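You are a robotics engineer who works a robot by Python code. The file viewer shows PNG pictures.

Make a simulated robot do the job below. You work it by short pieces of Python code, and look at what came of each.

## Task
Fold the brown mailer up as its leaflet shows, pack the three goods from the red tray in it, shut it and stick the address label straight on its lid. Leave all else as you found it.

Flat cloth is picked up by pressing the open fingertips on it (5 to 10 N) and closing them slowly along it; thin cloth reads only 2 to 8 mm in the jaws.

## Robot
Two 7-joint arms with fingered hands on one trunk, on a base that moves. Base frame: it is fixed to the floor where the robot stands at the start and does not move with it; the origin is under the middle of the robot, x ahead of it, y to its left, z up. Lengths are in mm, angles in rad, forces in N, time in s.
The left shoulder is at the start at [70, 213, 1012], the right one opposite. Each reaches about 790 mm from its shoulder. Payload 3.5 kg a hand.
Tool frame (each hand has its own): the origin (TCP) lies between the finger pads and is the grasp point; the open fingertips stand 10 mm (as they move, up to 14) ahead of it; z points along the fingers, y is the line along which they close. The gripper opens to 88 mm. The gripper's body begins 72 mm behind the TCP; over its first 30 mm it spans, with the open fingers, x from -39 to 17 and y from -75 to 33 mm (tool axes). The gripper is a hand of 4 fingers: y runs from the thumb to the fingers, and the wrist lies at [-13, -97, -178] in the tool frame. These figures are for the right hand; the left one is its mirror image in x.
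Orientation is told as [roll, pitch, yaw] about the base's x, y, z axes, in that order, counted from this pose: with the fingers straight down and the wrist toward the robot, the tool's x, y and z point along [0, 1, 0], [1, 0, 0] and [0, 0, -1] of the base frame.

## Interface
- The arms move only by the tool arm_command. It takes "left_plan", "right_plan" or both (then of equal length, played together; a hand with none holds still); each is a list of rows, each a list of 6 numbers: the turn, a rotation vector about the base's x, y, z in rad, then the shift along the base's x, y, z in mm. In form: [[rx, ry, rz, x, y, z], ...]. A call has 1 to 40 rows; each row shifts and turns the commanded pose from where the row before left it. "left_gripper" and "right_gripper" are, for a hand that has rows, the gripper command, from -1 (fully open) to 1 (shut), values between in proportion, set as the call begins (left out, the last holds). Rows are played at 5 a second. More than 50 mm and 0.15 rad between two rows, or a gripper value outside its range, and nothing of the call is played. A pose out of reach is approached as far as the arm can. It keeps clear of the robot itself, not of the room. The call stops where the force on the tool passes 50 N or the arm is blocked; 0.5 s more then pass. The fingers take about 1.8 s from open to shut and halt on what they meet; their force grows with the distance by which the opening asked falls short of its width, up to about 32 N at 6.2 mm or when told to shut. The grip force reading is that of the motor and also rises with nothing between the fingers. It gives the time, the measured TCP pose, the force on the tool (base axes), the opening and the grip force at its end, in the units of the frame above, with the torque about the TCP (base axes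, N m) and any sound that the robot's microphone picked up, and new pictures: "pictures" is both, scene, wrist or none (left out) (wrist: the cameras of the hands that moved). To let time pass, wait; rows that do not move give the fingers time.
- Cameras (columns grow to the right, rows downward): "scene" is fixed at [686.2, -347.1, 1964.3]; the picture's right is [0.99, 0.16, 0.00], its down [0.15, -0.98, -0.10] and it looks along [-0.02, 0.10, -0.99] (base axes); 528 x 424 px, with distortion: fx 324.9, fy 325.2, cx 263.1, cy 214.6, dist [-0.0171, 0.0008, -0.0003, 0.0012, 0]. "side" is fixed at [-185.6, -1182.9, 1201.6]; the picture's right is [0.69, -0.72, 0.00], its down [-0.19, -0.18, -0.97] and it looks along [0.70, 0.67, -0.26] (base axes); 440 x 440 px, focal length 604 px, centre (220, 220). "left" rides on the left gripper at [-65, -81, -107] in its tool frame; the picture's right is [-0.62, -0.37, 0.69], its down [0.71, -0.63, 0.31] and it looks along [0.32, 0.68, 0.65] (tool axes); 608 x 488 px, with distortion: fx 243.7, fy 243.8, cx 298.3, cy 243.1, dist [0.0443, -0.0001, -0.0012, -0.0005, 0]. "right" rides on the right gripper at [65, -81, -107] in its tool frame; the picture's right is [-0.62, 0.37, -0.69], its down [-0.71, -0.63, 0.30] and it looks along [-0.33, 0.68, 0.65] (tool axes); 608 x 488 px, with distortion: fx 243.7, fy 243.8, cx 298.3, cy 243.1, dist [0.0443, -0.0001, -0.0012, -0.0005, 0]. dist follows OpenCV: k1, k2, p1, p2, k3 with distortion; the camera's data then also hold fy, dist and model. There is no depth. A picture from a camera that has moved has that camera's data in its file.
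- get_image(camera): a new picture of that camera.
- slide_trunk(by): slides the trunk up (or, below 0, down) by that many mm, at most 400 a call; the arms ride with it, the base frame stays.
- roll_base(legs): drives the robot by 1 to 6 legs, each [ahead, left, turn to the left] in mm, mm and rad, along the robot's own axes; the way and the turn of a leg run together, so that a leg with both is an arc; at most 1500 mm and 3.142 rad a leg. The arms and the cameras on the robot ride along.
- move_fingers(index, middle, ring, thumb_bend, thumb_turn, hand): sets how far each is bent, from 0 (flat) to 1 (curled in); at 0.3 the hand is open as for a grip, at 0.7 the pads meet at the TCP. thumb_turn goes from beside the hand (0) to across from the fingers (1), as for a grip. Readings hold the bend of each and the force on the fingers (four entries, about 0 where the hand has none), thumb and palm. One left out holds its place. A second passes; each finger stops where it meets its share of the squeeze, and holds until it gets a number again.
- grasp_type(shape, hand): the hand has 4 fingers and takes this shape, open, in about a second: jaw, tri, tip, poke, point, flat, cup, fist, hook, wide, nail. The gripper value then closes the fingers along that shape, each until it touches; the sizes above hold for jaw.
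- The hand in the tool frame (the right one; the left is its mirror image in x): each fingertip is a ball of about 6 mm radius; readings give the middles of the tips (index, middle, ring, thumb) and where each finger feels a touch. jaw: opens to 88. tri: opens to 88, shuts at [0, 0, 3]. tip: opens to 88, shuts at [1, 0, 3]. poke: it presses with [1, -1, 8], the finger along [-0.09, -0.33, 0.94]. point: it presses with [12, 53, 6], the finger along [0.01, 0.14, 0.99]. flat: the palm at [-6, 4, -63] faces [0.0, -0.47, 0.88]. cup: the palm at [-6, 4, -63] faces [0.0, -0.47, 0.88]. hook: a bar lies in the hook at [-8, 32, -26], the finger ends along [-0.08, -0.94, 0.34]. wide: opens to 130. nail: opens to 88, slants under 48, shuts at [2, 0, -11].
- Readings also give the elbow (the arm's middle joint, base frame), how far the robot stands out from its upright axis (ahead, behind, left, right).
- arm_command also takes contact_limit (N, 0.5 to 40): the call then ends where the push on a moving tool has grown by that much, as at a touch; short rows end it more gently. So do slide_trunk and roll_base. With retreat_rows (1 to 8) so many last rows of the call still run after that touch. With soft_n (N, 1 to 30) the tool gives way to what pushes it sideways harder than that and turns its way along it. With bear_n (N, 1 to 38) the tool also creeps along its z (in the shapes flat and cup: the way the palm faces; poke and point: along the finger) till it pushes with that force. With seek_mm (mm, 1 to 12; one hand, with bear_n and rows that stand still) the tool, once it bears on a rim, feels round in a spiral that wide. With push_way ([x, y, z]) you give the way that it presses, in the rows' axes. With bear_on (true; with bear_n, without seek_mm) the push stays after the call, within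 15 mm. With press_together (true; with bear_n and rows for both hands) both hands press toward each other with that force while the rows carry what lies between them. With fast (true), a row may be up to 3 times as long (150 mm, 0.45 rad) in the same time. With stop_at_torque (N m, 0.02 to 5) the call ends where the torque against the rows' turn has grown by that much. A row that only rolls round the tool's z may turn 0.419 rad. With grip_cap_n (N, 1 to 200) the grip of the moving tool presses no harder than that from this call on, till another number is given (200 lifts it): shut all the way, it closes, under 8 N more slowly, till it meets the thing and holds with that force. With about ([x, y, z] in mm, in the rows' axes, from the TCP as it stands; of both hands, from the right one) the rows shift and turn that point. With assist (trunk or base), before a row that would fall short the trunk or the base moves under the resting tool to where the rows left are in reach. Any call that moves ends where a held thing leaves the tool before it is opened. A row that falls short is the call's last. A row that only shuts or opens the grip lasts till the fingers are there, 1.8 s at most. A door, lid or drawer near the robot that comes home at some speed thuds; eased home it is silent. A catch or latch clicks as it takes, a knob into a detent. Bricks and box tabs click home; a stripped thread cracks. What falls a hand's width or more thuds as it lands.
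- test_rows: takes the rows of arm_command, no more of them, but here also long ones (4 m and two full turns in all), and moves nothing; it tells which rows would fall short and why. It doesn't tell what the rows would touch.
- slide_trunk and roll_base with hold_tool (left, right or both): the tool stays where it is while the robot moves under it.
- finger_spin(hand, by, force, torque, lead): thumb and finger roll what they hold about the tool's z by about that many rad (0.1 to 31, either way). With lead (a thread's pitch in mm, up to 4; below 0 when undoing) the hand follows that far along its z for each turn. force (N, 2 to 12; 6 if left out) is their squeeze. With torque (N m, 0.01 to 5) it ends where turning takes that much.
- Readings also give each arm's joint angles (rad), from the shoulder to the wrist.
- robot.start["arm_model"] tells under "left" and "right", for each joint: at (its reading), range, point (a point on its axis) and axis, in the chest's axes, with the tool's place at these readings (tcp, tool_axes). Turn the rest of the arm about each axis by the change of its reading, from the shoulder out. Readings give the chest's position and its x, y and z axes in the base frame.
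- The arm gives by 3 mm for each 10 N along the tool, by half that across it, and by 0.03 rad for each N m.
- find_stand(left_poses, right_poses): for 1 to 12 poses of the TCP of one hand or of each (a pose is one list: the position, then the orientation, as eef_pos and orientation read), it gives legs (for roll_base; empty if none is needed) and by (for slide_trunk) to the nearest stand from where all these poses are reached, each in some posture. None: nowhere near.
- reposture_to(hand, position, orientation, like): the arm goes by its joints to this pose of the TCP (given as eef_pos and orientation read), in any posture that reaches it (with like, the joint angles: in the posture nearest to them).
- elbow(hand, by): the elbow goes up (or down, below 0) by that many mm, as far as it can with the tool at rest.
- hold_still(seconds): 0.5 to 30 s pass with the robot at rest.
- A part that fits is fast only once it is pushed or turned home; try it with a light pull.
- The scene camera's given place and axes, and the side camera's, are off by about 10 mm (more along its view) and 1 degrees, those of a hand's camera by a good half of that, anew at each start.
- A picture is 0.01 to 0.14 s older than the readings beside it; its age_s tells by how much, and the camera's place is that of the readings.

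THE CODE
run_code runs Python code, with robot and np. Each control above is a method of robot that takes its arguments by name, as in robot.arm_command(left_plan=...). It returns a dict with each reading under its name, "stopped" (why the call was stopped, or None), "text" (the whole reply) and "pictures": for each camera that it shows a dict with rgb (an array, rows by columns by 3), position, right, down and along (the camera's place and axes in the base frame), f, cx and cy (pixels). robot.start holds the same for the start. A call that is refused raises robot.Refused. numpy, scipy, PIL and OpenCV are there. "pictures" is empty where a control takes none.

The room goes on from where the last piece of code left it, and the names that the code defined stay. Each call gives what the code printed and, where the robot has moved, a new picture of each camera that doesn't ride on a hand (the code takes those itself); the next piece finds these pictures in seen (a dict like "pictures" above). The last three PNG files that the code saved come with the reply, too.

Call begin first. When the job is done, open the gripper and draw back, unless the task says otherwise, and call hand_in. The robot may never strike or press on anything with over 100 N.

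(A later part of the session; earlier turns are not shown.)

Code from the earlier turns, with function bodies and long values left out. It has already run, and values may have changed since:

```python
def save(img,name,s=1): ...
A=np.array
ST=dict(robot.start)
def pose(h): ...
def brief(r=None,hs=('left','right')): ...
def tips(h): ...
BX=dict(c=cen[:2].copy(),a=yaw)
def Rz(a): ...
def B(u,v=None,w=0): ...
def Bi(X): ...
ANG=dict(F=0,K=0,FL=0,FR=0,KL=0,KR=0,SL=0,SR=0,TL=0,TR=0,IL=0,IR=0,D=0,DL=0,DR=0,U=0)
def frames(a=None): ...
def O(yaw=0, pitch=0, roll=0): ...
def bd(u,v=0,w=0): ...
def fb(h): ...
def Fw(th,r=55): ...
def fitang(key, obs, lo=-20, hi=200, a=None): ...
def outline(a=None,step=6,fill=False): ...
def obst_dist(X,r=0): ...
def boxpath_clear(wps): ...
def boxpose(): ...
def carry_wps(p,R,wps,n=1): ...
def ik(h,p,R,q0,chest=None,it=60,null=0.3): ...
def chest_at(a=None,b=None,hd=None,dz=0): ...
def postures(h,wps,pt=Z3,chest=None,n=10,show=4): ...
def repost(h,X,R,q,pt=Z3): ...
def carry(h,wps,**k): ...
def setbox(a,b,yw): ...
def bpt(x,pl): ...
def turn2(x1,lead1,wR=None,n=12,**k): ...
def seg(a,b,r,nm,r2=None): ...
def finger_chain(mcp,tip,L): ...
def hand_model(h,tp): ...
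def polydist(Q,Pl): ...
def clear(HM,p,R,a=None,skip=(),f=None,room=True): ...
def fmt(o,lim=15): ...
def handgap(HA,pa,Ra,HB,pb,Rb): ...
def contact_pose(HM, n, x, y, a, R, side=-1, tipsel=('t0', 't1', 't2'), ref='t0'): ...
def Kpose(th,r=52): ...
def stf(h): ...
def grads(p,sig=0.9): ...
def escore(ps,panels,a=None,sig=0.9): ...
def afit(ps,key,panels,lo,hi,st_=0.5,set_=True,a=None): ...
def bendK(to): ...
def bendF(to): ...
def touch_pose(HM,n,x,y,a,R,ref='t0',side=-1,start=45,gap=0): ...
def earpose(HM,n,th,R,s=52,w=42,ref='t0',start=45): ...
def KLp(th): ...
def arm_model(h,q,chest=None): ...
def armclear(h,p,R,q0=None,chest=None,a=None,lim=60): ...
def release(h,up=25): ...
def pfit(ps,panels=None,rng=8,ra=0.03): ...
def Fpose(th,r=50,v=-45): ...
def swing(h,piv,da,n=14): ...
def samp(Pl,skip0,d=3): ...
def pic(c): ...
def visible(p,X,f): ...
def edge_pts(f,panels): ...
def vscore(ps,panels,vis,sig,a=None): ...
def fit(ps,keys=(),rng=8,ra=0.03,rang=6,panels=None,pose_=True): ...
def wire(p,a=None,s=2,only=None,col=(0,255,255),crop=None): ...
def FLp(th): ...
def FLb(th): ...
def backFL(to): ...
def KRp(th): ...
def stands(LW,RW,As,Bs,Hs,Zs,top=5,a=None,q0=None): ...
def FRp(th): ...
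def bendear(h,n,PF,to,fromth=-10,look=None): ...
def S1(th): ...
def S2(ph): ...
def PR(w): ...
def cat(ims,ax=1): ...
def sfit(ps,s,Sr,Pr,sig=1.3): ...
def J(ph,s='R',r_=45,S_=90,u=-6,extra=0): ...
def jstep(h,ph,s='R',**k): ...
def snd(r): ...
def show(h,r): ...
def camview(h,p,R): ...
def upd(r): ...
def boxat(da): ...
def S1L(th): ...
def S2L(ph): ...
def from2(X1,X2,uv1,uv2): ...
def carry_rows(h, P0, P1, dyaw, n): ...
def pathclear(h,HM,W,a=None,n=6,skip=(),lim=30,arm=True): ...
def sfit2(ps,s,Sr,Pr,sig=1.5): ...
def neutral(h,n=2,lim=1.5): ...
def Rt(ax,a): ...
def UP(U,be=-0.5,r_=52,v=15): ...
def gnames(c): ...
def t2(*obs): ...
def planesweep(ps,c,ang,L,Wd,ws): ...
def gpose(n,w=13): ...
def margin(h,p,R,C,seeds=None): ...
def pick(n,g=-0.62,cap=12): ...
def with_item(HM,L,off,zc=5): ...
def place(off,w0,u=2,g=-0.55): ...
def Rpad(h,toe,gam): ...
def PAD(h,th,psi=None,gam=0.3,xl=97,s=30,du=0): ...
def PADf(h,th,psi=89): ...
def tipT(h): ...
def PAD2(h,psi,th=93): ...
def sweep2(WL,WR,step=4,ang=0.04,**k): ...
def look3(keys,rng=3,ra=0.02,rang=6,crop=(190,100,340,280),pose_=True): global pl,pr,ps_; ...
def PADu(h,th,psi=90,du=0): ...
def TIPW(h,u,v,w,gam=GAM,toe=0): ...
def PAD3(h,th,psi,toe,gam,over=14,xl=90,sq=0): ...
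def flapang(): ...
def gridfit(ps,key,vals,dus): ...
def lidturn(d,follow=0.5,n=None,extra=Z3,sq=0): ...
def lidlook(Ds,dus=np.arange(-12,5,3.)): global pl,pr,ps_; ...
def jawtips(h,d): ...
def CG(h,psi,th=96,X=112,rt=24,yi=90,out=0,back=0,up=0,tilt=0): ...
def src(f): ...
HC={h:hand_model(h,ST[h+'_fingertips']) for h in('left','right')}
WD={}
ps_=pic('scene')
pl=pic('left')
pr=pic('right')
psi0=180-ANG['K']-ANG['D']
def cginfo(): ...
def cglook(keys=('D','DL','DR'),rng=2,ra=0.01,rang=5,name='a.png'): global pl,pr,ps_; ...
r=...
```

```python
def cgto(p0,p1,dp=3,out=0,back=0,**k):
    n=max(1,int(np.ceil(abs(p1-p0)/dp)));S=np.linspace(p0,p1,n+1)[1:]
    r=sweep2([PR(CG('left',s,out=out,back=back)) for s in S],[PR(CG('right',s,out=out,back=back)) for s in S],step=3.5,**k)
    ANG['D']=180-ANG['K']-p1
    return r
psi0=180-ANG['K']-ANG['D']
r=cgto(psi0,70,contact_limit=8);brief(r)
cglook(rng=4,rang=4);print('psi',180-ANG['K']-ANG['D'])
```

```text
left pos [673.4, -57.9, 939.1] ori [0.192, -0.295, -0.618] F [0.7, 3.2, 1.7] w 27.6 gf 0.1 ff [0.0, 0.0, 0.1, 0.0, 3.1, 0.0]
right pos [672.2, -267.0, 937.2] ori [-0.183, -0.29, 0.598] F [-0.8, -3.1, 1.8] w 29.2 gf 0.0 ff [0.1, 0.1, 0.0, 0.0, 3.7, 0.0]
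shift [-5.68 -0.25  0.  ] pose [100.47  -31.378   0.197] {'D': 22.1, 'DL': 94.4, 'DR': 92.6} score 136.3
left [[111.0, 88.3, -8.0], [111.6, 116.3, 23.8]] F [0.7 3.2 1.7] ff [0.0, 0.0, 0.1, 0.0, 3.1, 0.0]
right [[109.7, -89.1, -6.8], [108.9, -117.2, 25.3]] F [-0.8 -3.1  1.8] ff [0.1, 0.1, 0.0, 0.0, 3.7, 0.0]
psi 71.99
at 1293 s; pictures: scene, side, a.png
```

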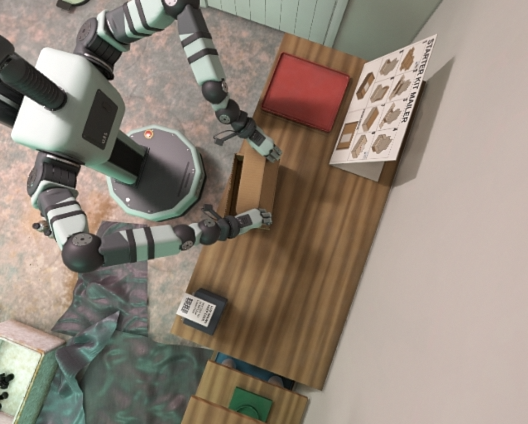

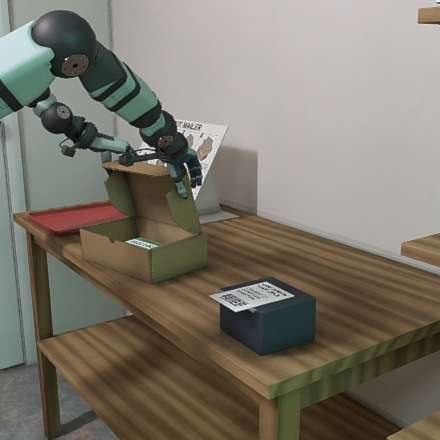

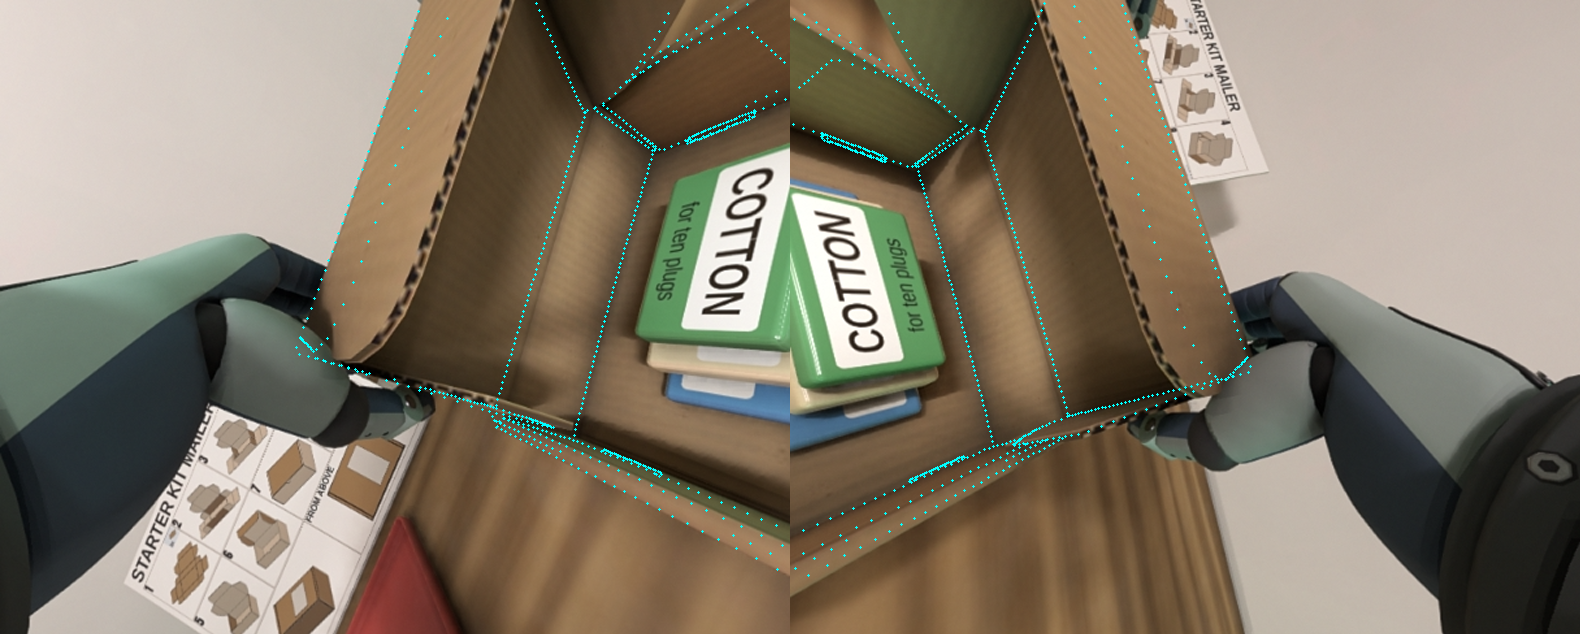

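```python
psi0=180-ANG['K']-ANG['D']
r=cgto(psi0,52,out=0.5,contact_limit=8);brief(r)
ANG['DL']=ANG['DR']=97
cglook(rng=4,rang=4);print('psi',180-ANG['K']-ANG['D'])
```

```text
left pos [639.5, -55.2, 916.8] ori [0.4, -0.537, -0.696] F [-0.6, 3.0, 0.7] w 27.2 gf 0.0 ff [0.2, 0.1, 0.0, 0.0, 2.7, 0.1]
right pos [637.6, -268.9, 917.7] ori [-0.407, -0.539, 0.676] F [0.6, -2.9, 2.8] w 29.9 gf 0.0 ff [0.2, 0.0, 0.0, 0.0, 3.3, 0.1]
shift [-4.     1.18  -0.011] pose [ 96.316 -31.002   0.185] {'D': 43.1, 'DL': 93.2, 'DR': 92.6} score 118.6
left [[106.9, 89.9, -11.2], [109.8, 117.5, 20.9]] F [-0.7  3.   0.7] ff [0.2, 0.1, 0.0, 0.0, 2.7, 0.1]
right [[107.2, -92.6, -13.4], [109.5, -120.2, 18.7]] F [ 0.7 -2.9  2.8] ff [0.2, 0.0, 0.0, 0.0, 3.3, 0.1]
psi 51.0
at 1297 s; pictures: scene, side, a.png
```

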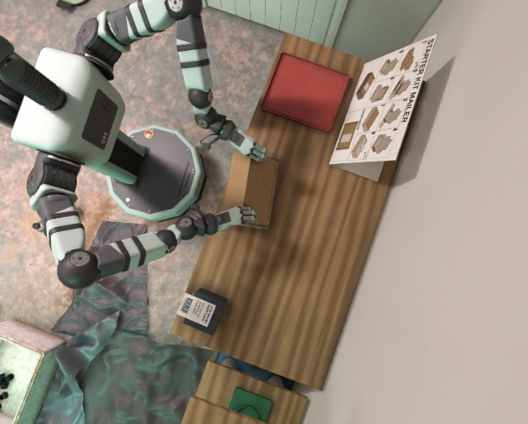

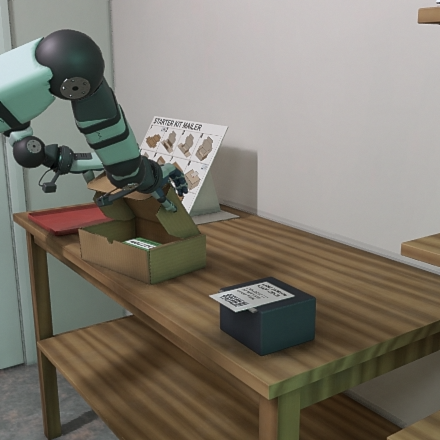

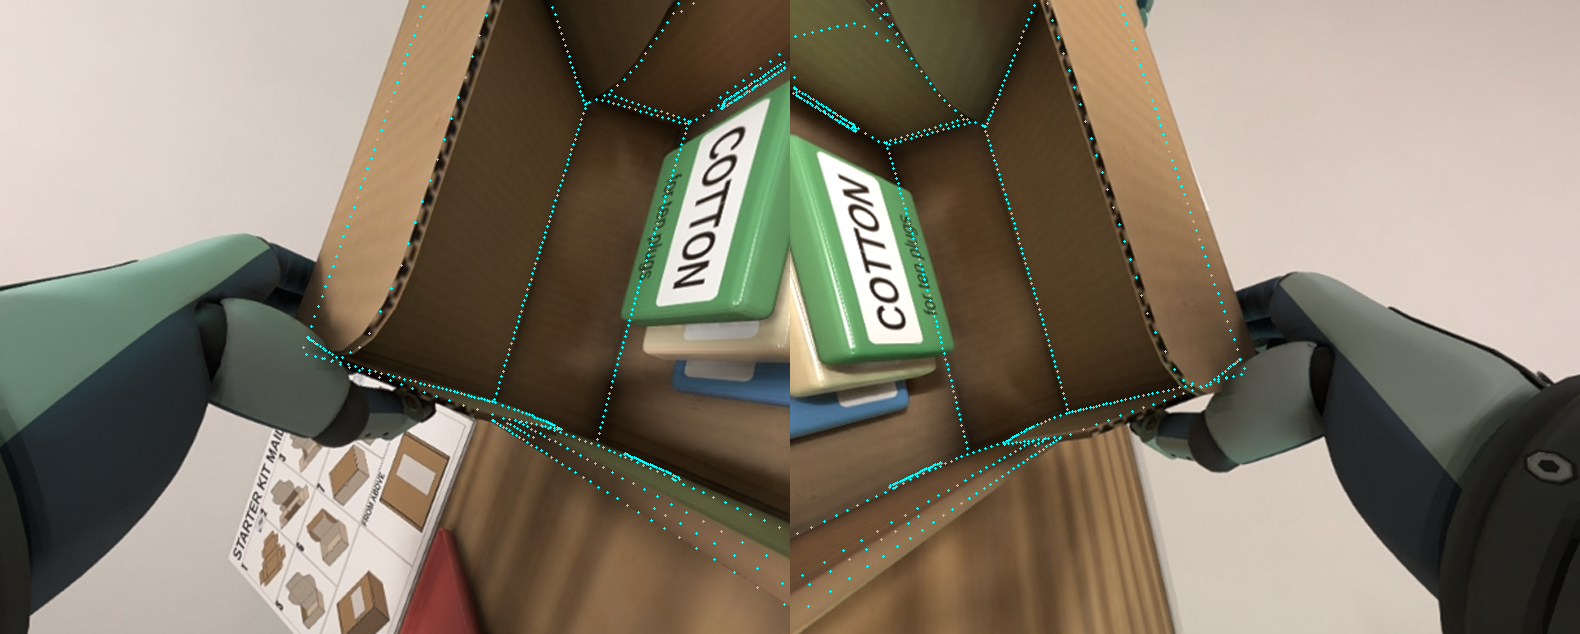

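```python
ANG['D']=39
fit([ps_,pl,pr],['K','D','U'],rng=3,ra=0.01,rang=3);cginfo();print('psi',180-ANG['K']-ANG['D'])
save(cat([wire(pl,s=1.3),wire(pr,s=1.3)]),'a.png');save(wire(ps_,s=5,crop=(190,100,340,280)),'b.png')
sd=pic('side');save(wire(sd,s=5,crop=(60,150,240,300)),'c.png')
```

```text
shift [-2.28  -0.262 -0.004] pose [ 94.124 -31.68    0.181] {'K': 85.8, 'D': 38.2, 'U': 67.9} score 126.0
left [[106.5, 90.3, -3.1], [106.6, 117.8, 29.1]] F [-0.7  3.   0.7] ff [0.2, 0.1, 0.0, 0.0, 2.7, 0.1]
right [[106.6, -92.2, -6.0], [106.0, -120.0, 26.2]] F [ 0.7 -2.9  2.8] ff [0.2, 0.0, 0.0, 0.0, 3.3, 0.1]
psi 56.075
at 1297 s; pictures: a.png, b.png, c.png
```

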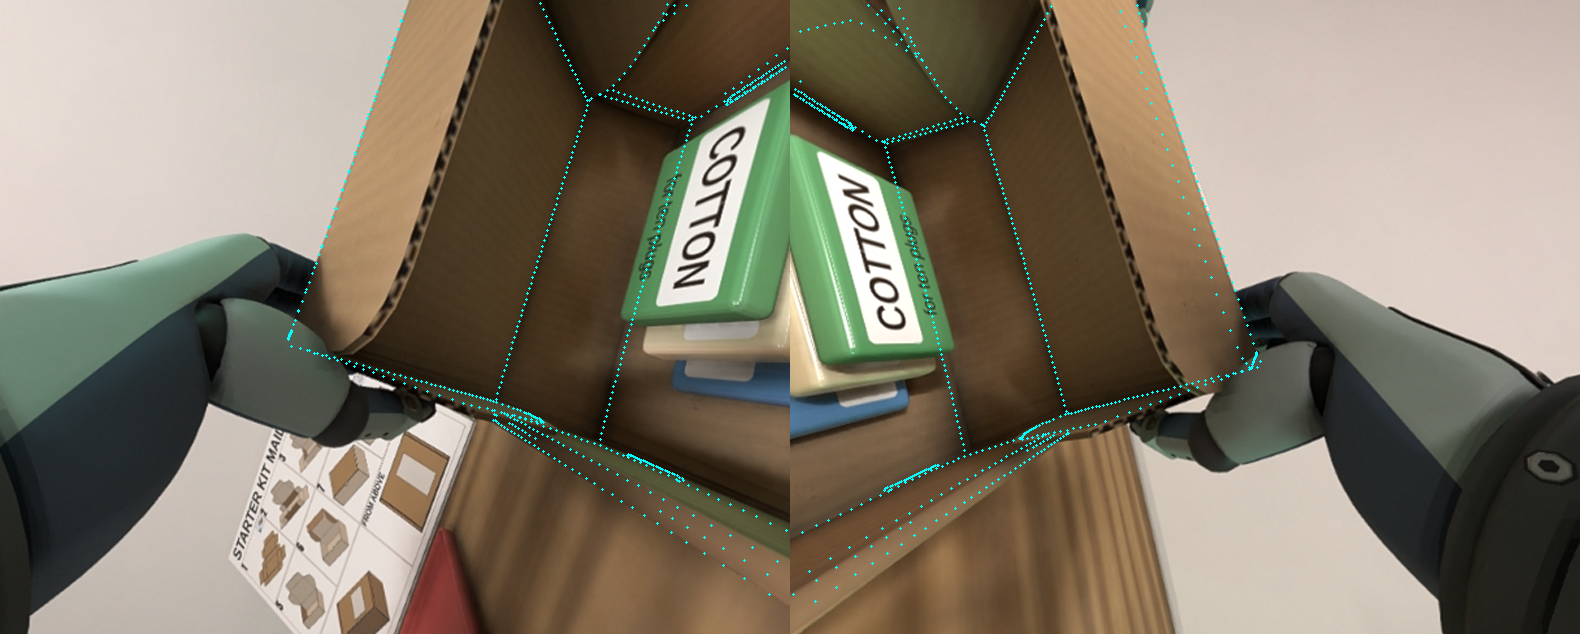

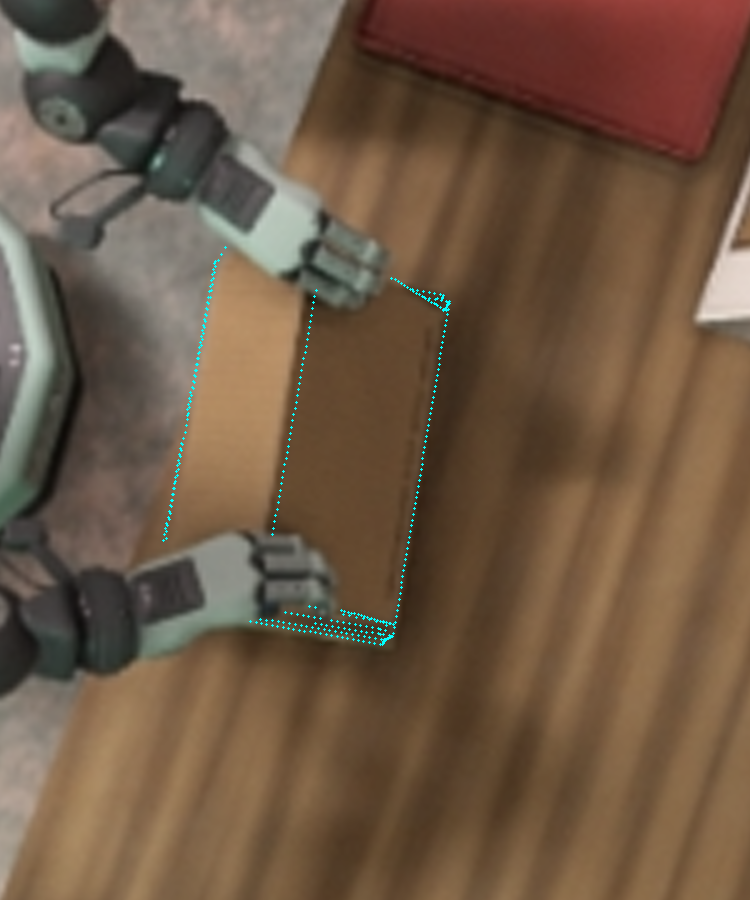

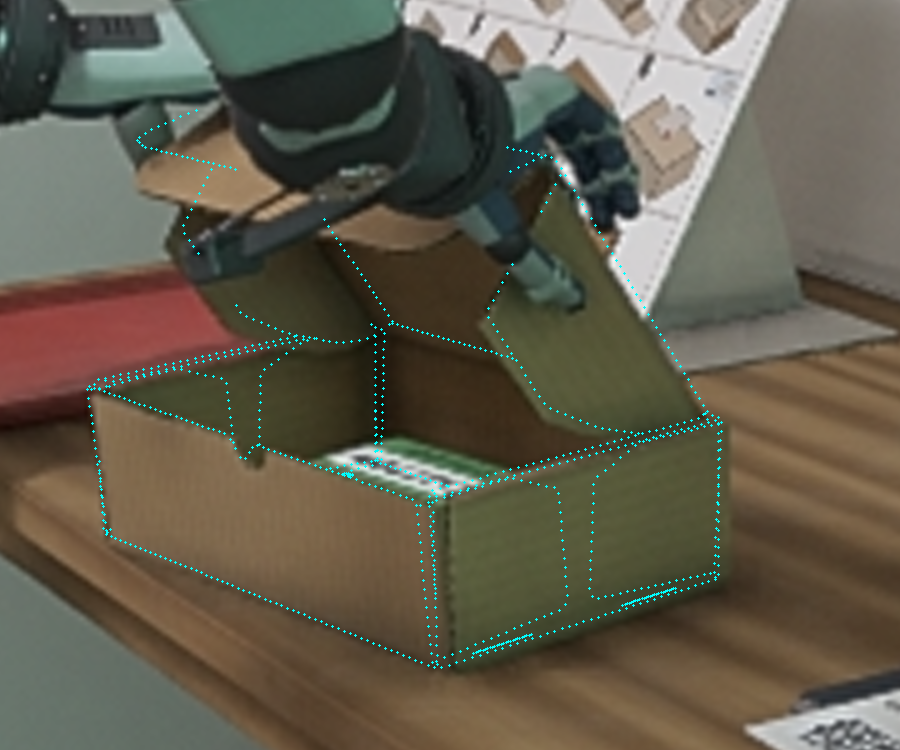

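```python
ANG['D']=40.8;ANG['U']=75;setbox(95,-31.3,0.186);cginfo()
psi0=180-ANG['K']-ANG['D']
r=cgto(psi0,35,out=1.5,contact_limit=8);brief(r)
cglook(keys=('D','U'),rng=3,rang=3);print('psi',180-ANG['K']-ANG['D'])
sd=pic('side');save(cat([wire(ps_,s=4,crop=(190,100,340,280)),wire(sd,s=5,crop=(60,150,240,300))]),'c.png')
```

```text
left [[106.6, 90.0, -7.6], [108.1, 117.6, 24.5]] F [-0.7  3.   0.7] ff [0.2, 0.1, 0.0, 0.0, 2.7, 0.1]
right [[107.0, -92.6, -9.8], [108.0, -120.2, 22.5]] F [ 0.7 -2.9  2.8] ff [0.2, 0.0, 0.0, 0.0, 3.3, 0.1]
left pos [612.2, -53.0, 893.2] ori [0.665, -0.759, -0.867] F [0.3, 2.3, 0.7] w 29.9 gf 0.1 ff [0.9, 0.0, 0.0, 0.0, 2.8, 0.0]
right pos [607.2, -267.5, 893.2] ori [-0.666, -0.756, 0.842] F [-0.2, -2.0, 1.5] w 29.2 gf 0.0 ff [1.9, 0.0, 0.0, 0.1, 2.1, 0.0]
shift [-3.39  -1.14  -0.005] pose [ 91.879 -33.047   0.181] {'D': 58.1, 'U': 74.8} score 124.0
left [[110.8, 93.3, -7.5], [111.3, 119.2, 25.0]] F [0.2 2.3 0.7] ff [0.9, 0.0, 0.0, 0.0, 2.8, 0.0]
right [[112.1, -90.9, -6.6], [109.3, -117.4, 25.0]] F [-0.2 -2.   1.5] ff [1.9, 0.0, 0.0, 0.1, 2.1, 0.0]
psi 36.1625
at 1300 s; pictures: scene, side, a.png, c.png
```

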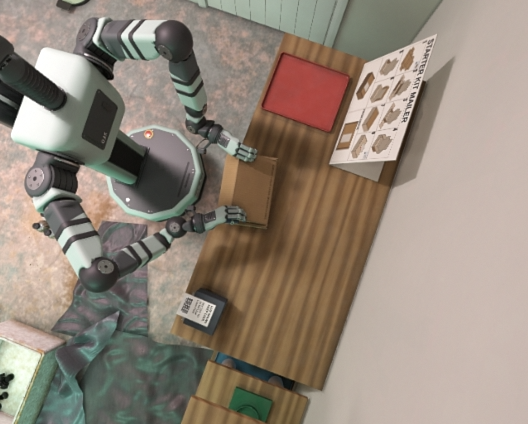

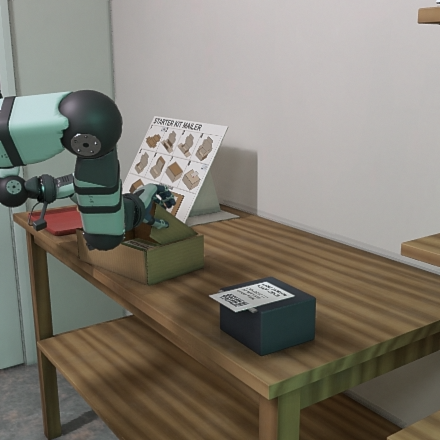

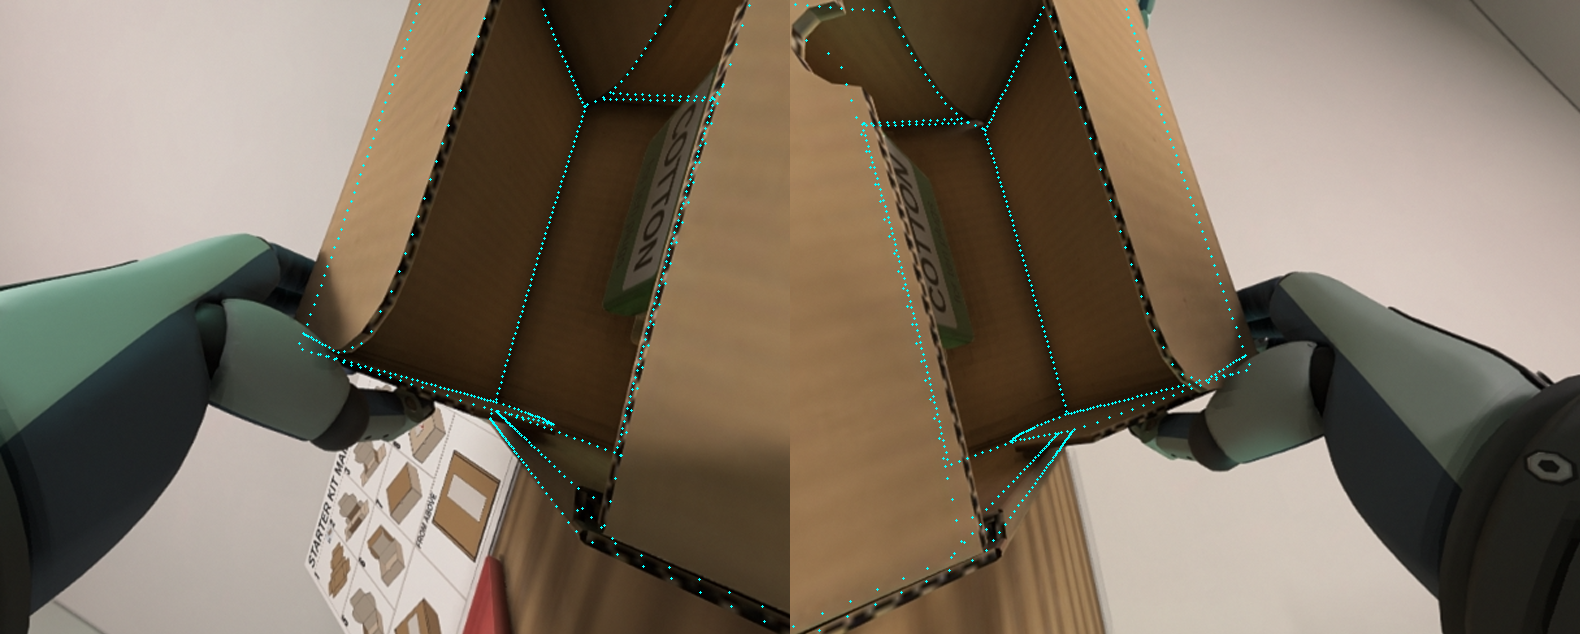

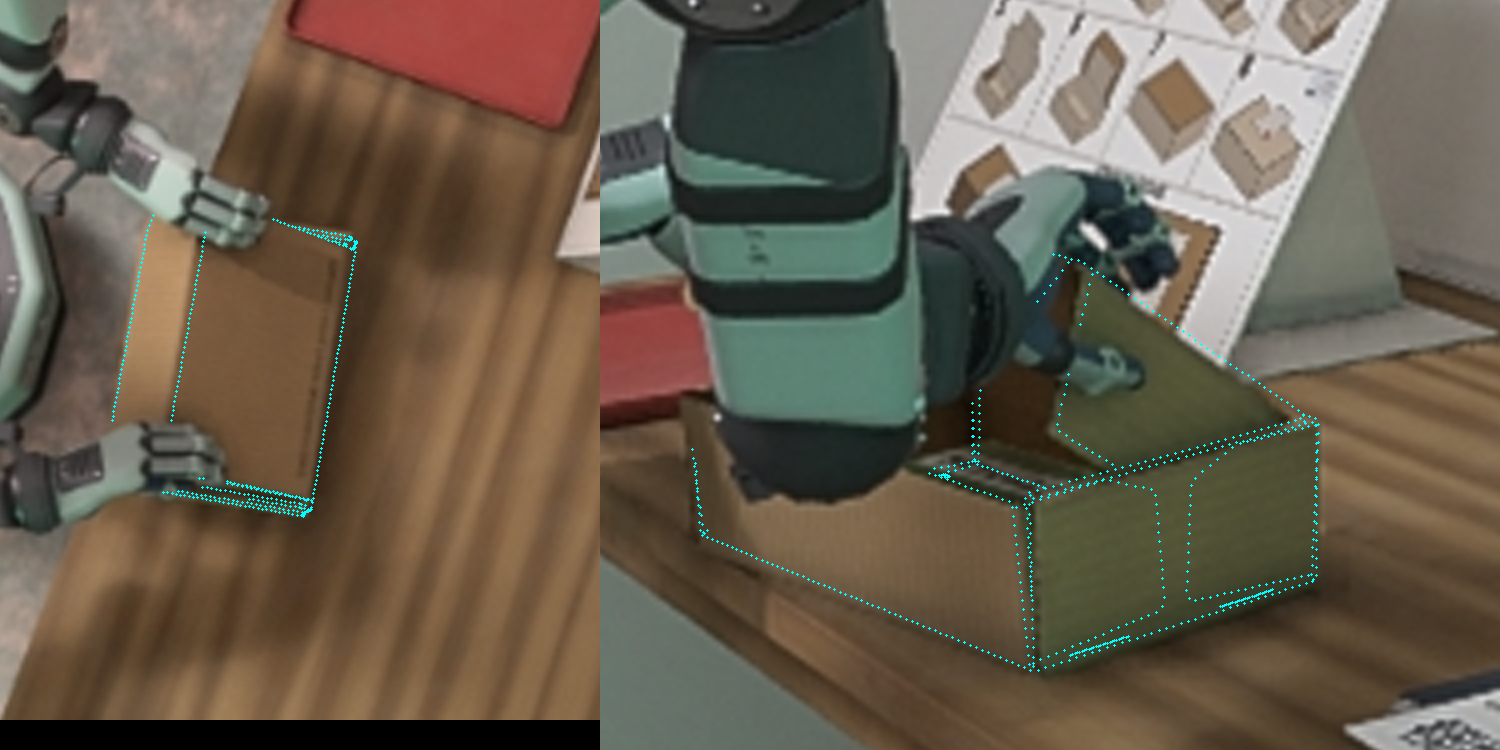

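```python
for h in('left','right'):
    HM=hand_model(h,ST[h+'_fingertips'])
    p,R=pose(h)
    print(h,'now',fmt(clear(HM,p,R),40),'| cam',fmt(clear(HM,p,R,skip=('t0','t1','t2','t3','f0','f1','f2','th','palm','wrist')),60))
    for s,o,bk in((30,1.5,0),(27,1.5,0),(27,9,0),(27,9,20)):
        p1,R1,a,d=CG(h,s,out=o,back=bk)
        X=p1+R1@A(ST[h+'_fingertips'][0]);p2=X-R@A(ST[h+'_fingertips'][0])
        print('  ',s,o,bk,fmt(clear(HM,p2,R,a),30),'||',armclear(h,p2,R,a=a))
```

```text
left now D:0(t0) DL:1(t3) U:4(f0) TL:37(t3) IL:37(t3) SL:37(t3) | cam U:57(cam)
   30 1.5 0 D:0(t0) DL:1(t3) U:7(th) TL:28(t3) IL:28(t3) SL:28(t3) || err 0 margin 0.39 
   27 1.5 0 D:0(t0) DL:1(t3) U:8(th) TL:23(t3) IL:23(t3) SL:23(t3) FL:25(t3) || err 0 margin 0.38 
   27 9 0 D:0(t0) DL:7(t1) U:11(f0) SL:23(t3) TL:23(t3) IL:24(t3) FL:25(t3) || err 0 margin 0.36 
   27 9 20 DL:6(t3) D:6(t3) U:15(th) || err 0 margin 0.38 
right now DR:-1(t3) D:-0(t0) U:5(f0) TR:36(t3) IR:36(t3) SR:36(t3) | cam U:57(cam)
   30 1.5 0 D:-0(t0) DR:1(t3) U:9(th) TR:27(t3) IR:27(t3) SR:27(t3) FR:30(t3) || err 0 margin 0.52 
   27 1.5 0 D:-0(t0) DR:1(t3) U:9(th) TR:22(t3) IR:22(t3) SR:22(t3) FR:24(t3) || err 0 margin 0.52 
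   27 9 0 D:-0(t0) DR:8(t0) U:12(f0) SR:22(t3) TR:22(t3) IR:23(t3) FR:25(t3) || err 0 margin 0.53 
   27 9 20 DR:7(t3) D:7(t3) U:16(th) || err 0 margin 0.53
at 1300 s; pictures: none, as the robot has not moved
```

```python
RC={h:pose(h)[1] for h in('left','right')}
def CT(h,s,out=0,back=0,up=0):
    p1,R1,a,d=CG(h,s,out=out,back=back,up=up);tp=A(ST[h+'_fingertips'][0])
    return (p1+R1@jawtips(h,d)[0]-RC[h]@tp,RC[h])
r=sweep2([CT('left',32,2),CT('left',28,2.5)],[CT('right',32,2),CT('right',28,2.5)],step=2.5,contact_limit=8);ANG['D']=180-ANG['K']-28;cginfo()
r=sweep2([CT('left',28,9)],[CT('right',28,9)],step=2,contact_limit=8);cginfo()
r=upd(robot.hold_still(seconds=1));cginfo()
cglook(keys=('D','U','DL','DR'),rng=2,rang=2);print('psi',180-ANG['K']-ANG['D'])
```

```text
left [[111.3, 90.8, -5.7], [115.5, 117.0, 26.0]] F [0.6 2.  1.6] ff [1.1, 0.1, 0.1, 0.0, 1.8, 0.0]
right [[109.7, -91.9, -6.9], [112.9, -119.3, 24.6]] F [ 0.6 -1.9  2.2] ff [2.0, 0.0, 0.1, 0.0, 1.6, 0.0]
left [[112.9, 100.3, -9.2], [117.1, 126.5, 22.5]] F [-0.1  0.4  0.6] ff [0.0, 0.0, 0.1, 0.1, 0.1, 0.0]
right [[109.5, -99.4, -6.8], [113.8, -125.5, 24.0]] F [-0.6  0.9  0.5] ff [0.8, 0.1, 0.0, 0.0, 0.1, 0.1]
left [[112.9, 100.1, -8.6], [117.0, 126.3, 23.1]] F [ 0.1 -1.2  0.7] ff [0.3, 0.1, 0.0, 0.1, 0.0, 0.0]
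right [[109.5, -99.3, -6.8], [113.5, -125.5, 23.8]] F [1.3 0.7 0.4] ff [0.7, 0.1, 0.0, 0.1, 0.0, 0.0]
shift [-2.865 -0.235 -0.003] pose [ 89.104 -33.795   0.178] {'D': 64.1, 'U': 71.6, 'DL': 89.2, 'DR': 93.6} score 118.5
left [[110.9, 100.3, -5.7], [114.0, 126.5, 26.1]] F [ 0.1 -1.2  0.7] ff [0.3, 0.1, 0.0, 0.1, 0.0, 0.0]
right [[106.9, -99.0, -4.4], [109.7, -125.3, 26.3]] F [1.3 0.7 0.4] ff [0.7, 0.1, 0.0, 0.1, 0.0, 0.0]
psi 30.11
at 1305 s; pictures: scene, side, a.png
```

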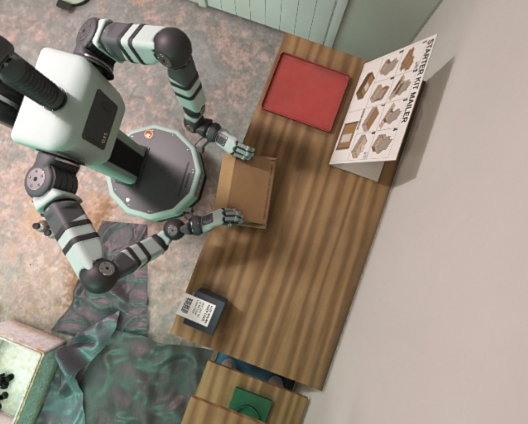

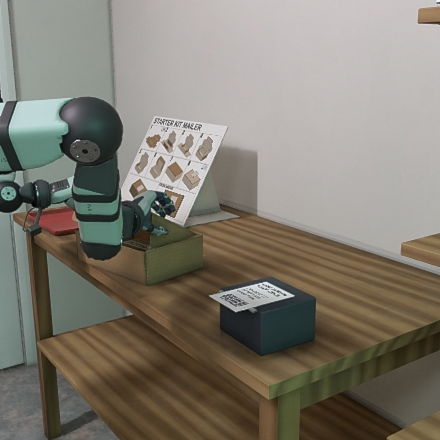

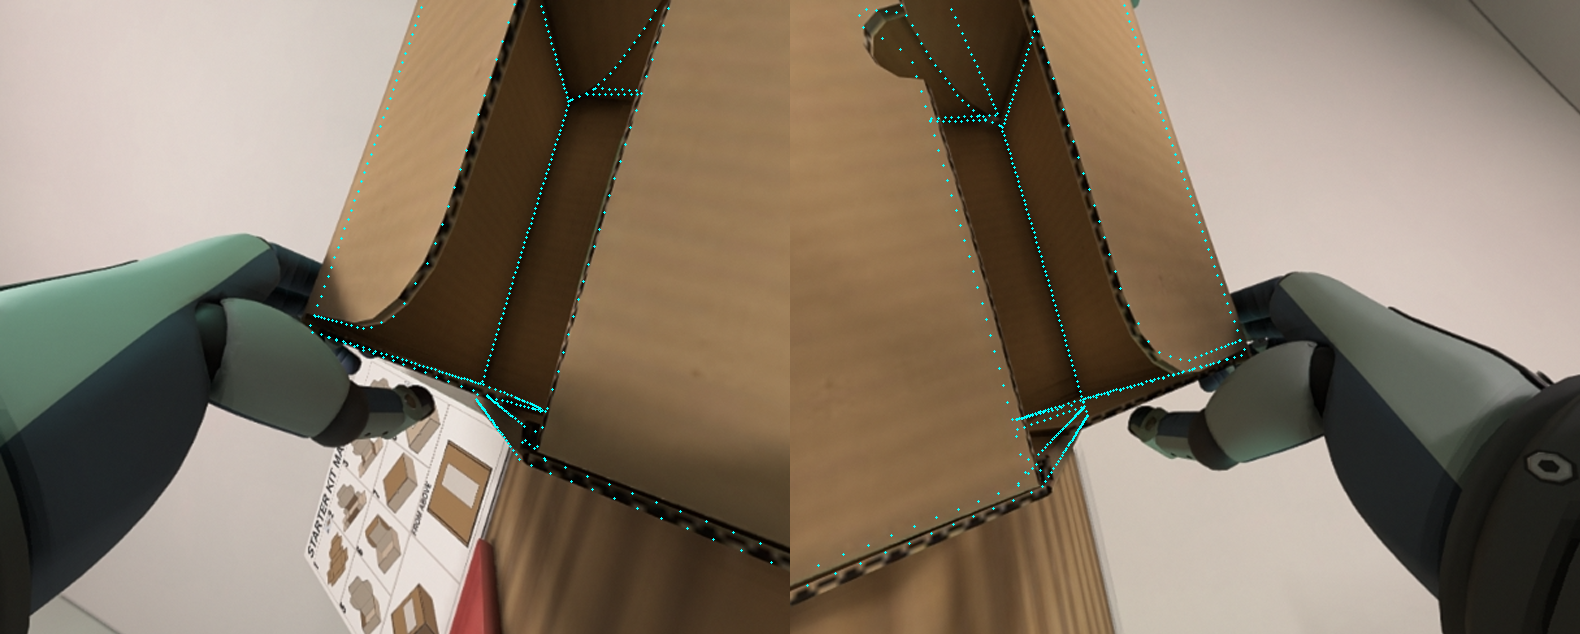

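```python
ANG['DL']=ANG['DR']=88
for s in(33,38,43,48):
    r=sweep2([CT('left',s,9)],[CT('right',s,9)],step=3,contact_limit=8)
    print(s,[ST[h+'_finger forces'][0] for h in('left','right')])
    if max(ST[h+'_finger forces'][0] for h in('left','right'))<0.15: break
ANG['D']=180-ANG['K']-s
ps_=pic('scene');pl=pic('left');pr=pic('right')
gridfit([pl,pr,ps_],'D',np.arange(42,66,2.),[-3,0,3]);fit([pl,pr,ps_],['D','U','F'],rng=2,ra=0.01,rang=2);cginfo();print('psi',180-ANG['K']-ANG['D'])
save(cat([wire(pl,s=1.3),wire(pr,s=1.3)]),'a.png')
```

```text
33 [0.3, 0.0]
38 [0.1, 0.0]
[[84.1, 56.0, 0.0], [82.8, 54.0, 0.0], [82.0, 56.0, -3.0]]
shift [-0.15   1.35   0.015] pose [ 88.717 -32.493   0.194] {'D': 57.3, 'U': 70.0, 'F': 88.2} score 137.8
left [[109.5, 98.3, -11.0], [108.4, 124.7, 20.8]] F [ 1.3 -0.1  0.2] ff [0.1, 0.1, 0.0, 0.0, 0.0, 0.1]
right [[111.9, -100.6, -8.6], [110.6, -127.0, 22.2]] F [ 0.3 -0.1 -0.2] ff [0.0, 0.0, 0.1, 0.1, 0.0, 0.0]
psi 36.9
at 1308 s; pictures: scene, side, a.png
```

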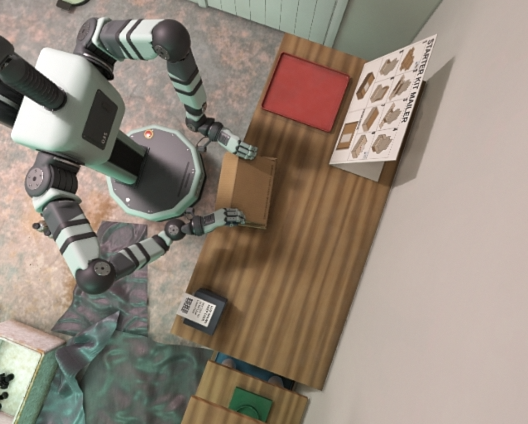

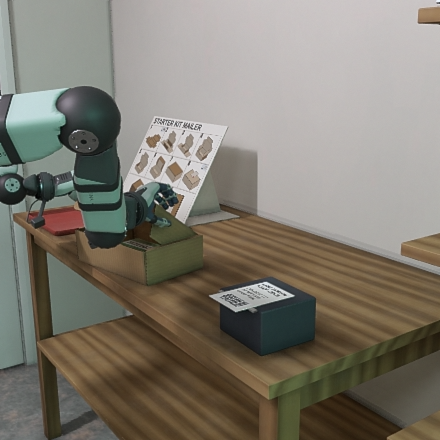

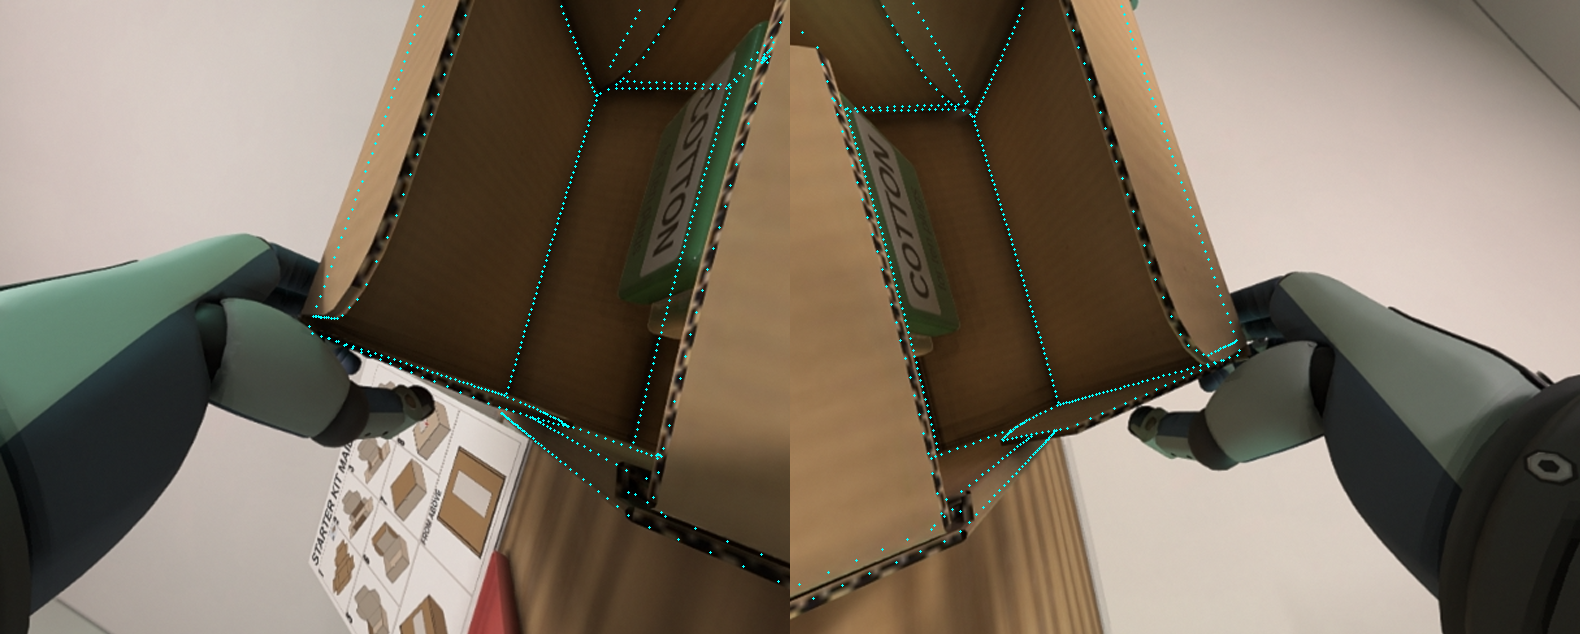

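```python
r=sweep2([CT('left',38,30,8),CT('left',38,70,60,10)],[CT('right',38,30,8),CT('right',38,70,60,10)],step=8,contact_limit=4);brief(r)
def LU(psi,dx=0,dz=0,v=0,h='left',U=102,r=42,s=40):
    a=dict(D=180-psi-ANG['K'],U=U);f=frames(a);Df=f['D']
    Xt=(f['U']@A([r,v,-7.2,1.]))[:3];Xi=(Df@A([152.5-s,v,-7.2,1.]))[:3]
    d=np.linalg.norm(Xi-Xt);y=(Xi-Xt)/d;x=Df[:3,1];z=np.cross(x,y);R=np.c_[x,y,z]
    p=Xt-R@A([0,-d/2,3.])+Df[:3,0]*dx-Df[:3,2]*dz
    return p,R,a,d
p,R,a,d=LU(30);print(Bi(p).round(),(Rz(BX['a']).T@R).round(2),d)
HLu=hand_model('left',jawtips('left',d))
for s,dx,U in((37,30,70),(30,26,70),(30,0,102),(24,0,102),(18,0,102)):
    p,R,a,d=LU(s,dx);a['U']=U;print(s,dx,Bi(p).round(),fmt(clear(HLu,p,R,a),25))
HRo=hand_model('right',jawtips('right',100));HRc=hand_model('right',jawtips('right',13))
for yaw,pitch,roll in((1.57,0,0),(1.5,0,0.0),(1.2,0,0),(1.0,0,0),(1.3,0,0.2),(1.3,0,-0.2)):
    Rr=O(yaw,pitch,roll)
    for nm,HM in(('open',HRo),('shut',HRc)):
        X=HM[0]@Rr.T;k=np.isin(HM[2],['t0','t1','t2','t3']);um=((X[k]@bd(1,0,0))-HM[1][k]).min()
        pr_=B(83.5-um,0,55)
        print(yaw,pitch,roll,nm,Bi(pr_).round(),'wrist',Bi(pr_+Rr@A([-13,-97,-178.])).round(),fmt(clear(HM,pr_,Rr,{'D':57}),30),handgap(HM,pr_,Rr,HLu,*LU(30)[:2]))
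```

```text
left pos [638.7, 13.3, 950.9] ori [0.664, -0.758, -0.866] F [-0.5, -0.1, -0.1] w 27.4 gf 0.1 ff [0.0, 0.1, 0.0, 0.0, 0.1, 0.1]
right pos [635.1, -337.5, 951.4] ori [-0.662, -0.758, 0.836] F [-0.2, -0.8, 0.2] w 29.3 gf 0.1 ff [0.1, 0.1, 0.0, 0.0, 0.1, 0.0]
[-40.   0. 126.] [[-0.    0.92  0.38]
 [ 1.   -0.   -0.  ]
 [ 0.    0.38 -0.92]] 62.81440670660502
37 30 [-57.   0. 159.] D:0(t1) U:5(t3)
30 26 [-63.   0. 139.] D:0(t0) U:1(t3)
30 0 [-40.   0. 126.] U:-0(t3) D:0(t0)
24 0 [-45.   0. 113.] U:-0(t3) D:0(t0) F:18(t3)
18 0 [-49.  -0.  99.] U:-0(t3) D:0(t0) F:6(t3)
1.57 0 0 open [94.  0. 55.] wrist [107. -97. 233.] K:-2(f0) D:-2(f0) DR:28(cam) (65, np.str_('cam'), np.str_('f0'))
1.57 0 0 shut [94. -0. 55.] wrist [107. -97. 233.] D:-2(f0) K:-2(f0) DR:28(cam) (65, np.str_('cam'), np.str_('f0'))
1.5 0 0.0 open [94.  0. 55.] wrist [100. -98. 233.] K:-3(th) D:-2(th) DR:28(cam) (58, np.str_('cam'), np.str_('f0'))
1.5 0 0.0 shut [94.  0. 55.] wrist [100. -98. 233.] D:-1(f0) K:-1(f0) DR:28(cam) (58, np.str_('cam'), np.str_('f0'))
1.2 0 0 open [109.  -0.  55.] wrist [ 86. -95. 233.] K:-3(th) D:-2(th) (33, np.str_('cam'), np.str_('f0'))
1.2 0 0 shut [97. -0. 55.] wrist [ 74. -95. 233.] K:-3(th) D:-3(th) U:20(cam) (27, np.str_('cam'), np.str_('f0'))
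1.0 0 0 open [119.  -0.  55.] wrist [ 77. -89. 233.] K:-3(th) D:-2(th) (17, np.str_('cam'), np.str_('f0'))
1.0 0 0 shut [100.  -0.  55.] wrist [ 59. -89. 233.] D:-3(th) K:-3(th) U:13(cam) (7, np.str_('cam'), np.str_('f0'))
1.3 0 0.2 open [104.  -0.  55.] wrist [ 124. -106.  227.] K:0(th) D:0(th) (60, np.str_('cam'), np.str_('f0'))
1.3 0 0.2 shut [93.  0. 55.] wrist [ 113. -106.  227.] K:-2(th) D:-1(th) (54, np.str_('cam'), np.str_('f0'))
1.3 0 -0.2 open [107.   0.  55.] wrist [ 59. -87. 232.] D:-9(cam) K:-3(th) U:18(cam) (30, np.str_('cam'), np.str_('f0'))
1.3 0 -0.2 shut [98. -0. 55.] wrist [ 50. -87. 232.] D:-14(cam) K:-4(th) U:9(cam) (29, np.str_('cam'), np.str_('f0'))
at 1313 s; pictures: scene, side
```

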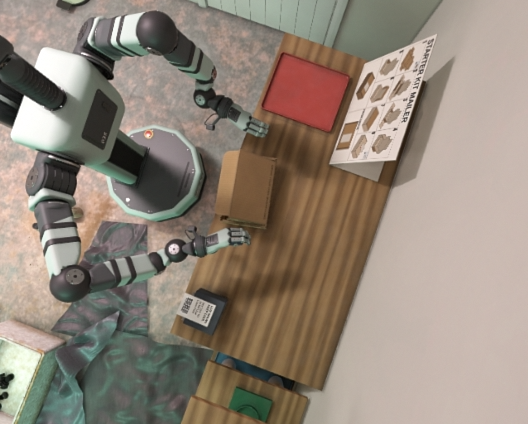

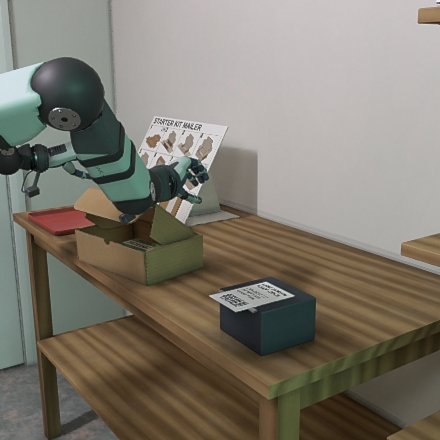

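```python
def backstop(yaw,roll,w=52,v=0,gap=0.5,HM=HRo):
    Rr=O(yaw,0,roll);u=125
    for k in range(6):
        o=clear(HM,B(u,v,w),Rr,{'D':57},room=False);u-=min(o['K'][0],o['D'][0])-gap
    return B(u,v,w),Rr
for yaw,roll in((1.5,0.1),(1.45,0.1),(1.4,0.1),(1.5,0.0)):
    pb,Rb_=backstop(yaw,roll);X=Bi(pb+HRo[0]@Rb_.T)
    print(yaw,roll,Bi(pb).round(),{n:round(float((X[(HRo[2]==n)&(X[:,2]<80),0]-HRo[1][(HRo[2]==n)&(X[:,2]<80)]).min()),1) for n in('t0','t3','f0','th')})
pb,Rb_=backstop(1.5,0.1)
LW=[LU(37,30,30)[:3],LU(30,26)[:3],LU(30)[:3],LU(18)[:3],LU(2,26)[:3]]
LW=[(w[0],w[1],{'D':w[2]['D'],'U':70}) for w in LW]
RW=[(pb+bd(15,0,90),Rb_,{'D':57}),(pb,Rb_,{'D':57})]
out=stands(LW,RW,[-490,-450,-410,-380],[-50,-30,20],[0.08,0.25,0.45],[-60,0,60],top=10)
```

```text
1.5 0.1 [95.  0. 52.] {'t0': 87.4, 't3': 84.8, 'f0': 87.3, 'th': 84.9}
1.45 0.1 [98.  0. 52.] {'t0': 92.6, 't3': 85.0, 'f0': 92.2, 'th': 84.9}
1.4 0.1 [100.   0.  52.] {'t0': 97.7, 't3': 85.1, 'f0': 97.1, 'th': 84.9}
1.5 0.0 [97.  0. 52.] {'t0': 89.5, 't3': 86.9, 'f0': 87.6, 'th': 85.3}
-0.04 (-490, -30, 0.25, -60, {'left': np.float64(-0.04)}, 99) {'left': array([ 2.4, -0.4,  1.1,  1.4,  1.1,  0.1,  0.2])}
-0.04 (-380, -30, 0.08, -60, {'left': np.float64(-0.04)}, 99) {'left': array([ 2.7, -0.2,  1.2,  2. ,  1.2, -0. ,  0.7])}
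-0.05 (-410, 20, 0.08, 0, {'left': np.float64(-0.05)}, 99) {'left': array([ 2.4, -0.4,  1.1,  1.8,  1.3,  0.1,  0.7])}
-0.06 (-490, -50, 0.08, -60, {'left': np.float64(-0.06)}, 99) {'left': array([ 2.4, -0.2,  1. ,  1.7,  1.1,  0.1,  0.3])}
-0.06 (-450, -30, 0.08, 0, {'left': np.float64(-0.06)}, 99) {'left': array([ 2.4, -0.3,  1. ,  1.8,  1.2,  0.2,  0.6])}
-0.08 (-450, -50, 0.08, 60, {'left': np.float64(-0.08)}, 99) {'left': array([ 2.2, -0.3,  1. ,  1.8,  1.2,  0.3,  0.6])}
-0.1 (-450, 20, 0.08, 60, {'left': np.float64(-0.1)}, 99) {'left': array([ 2.1, -0.4,  1.1,  1.6,  1.3,  0.3,  0.5])}
-0.11 (-380, -50, 0.25, 60, {'left': np.float64(-0.11)}, 99) {'left': array([ 2.3, -0.4,  1.1,  1.9,  1.3,  0.3,  0.8])}
-0.13 (-380, -50, 0.25, -60, {'left': np.float64(-0.13)}, 99) {'left': array([ 2.6, -0.3,  1.3,  1.9,  1.2,  0. ,  0.6])}
-0.14 (-450, -30, 0.25, -60, {'left': np.float64(-0.14)}, 99) {'left': array([ 2.5, -0.3,  1.2,  1.6,  1.1,  0.1,  0.3])}
at 1313 s; pictures: none, as the robot has not moved
```

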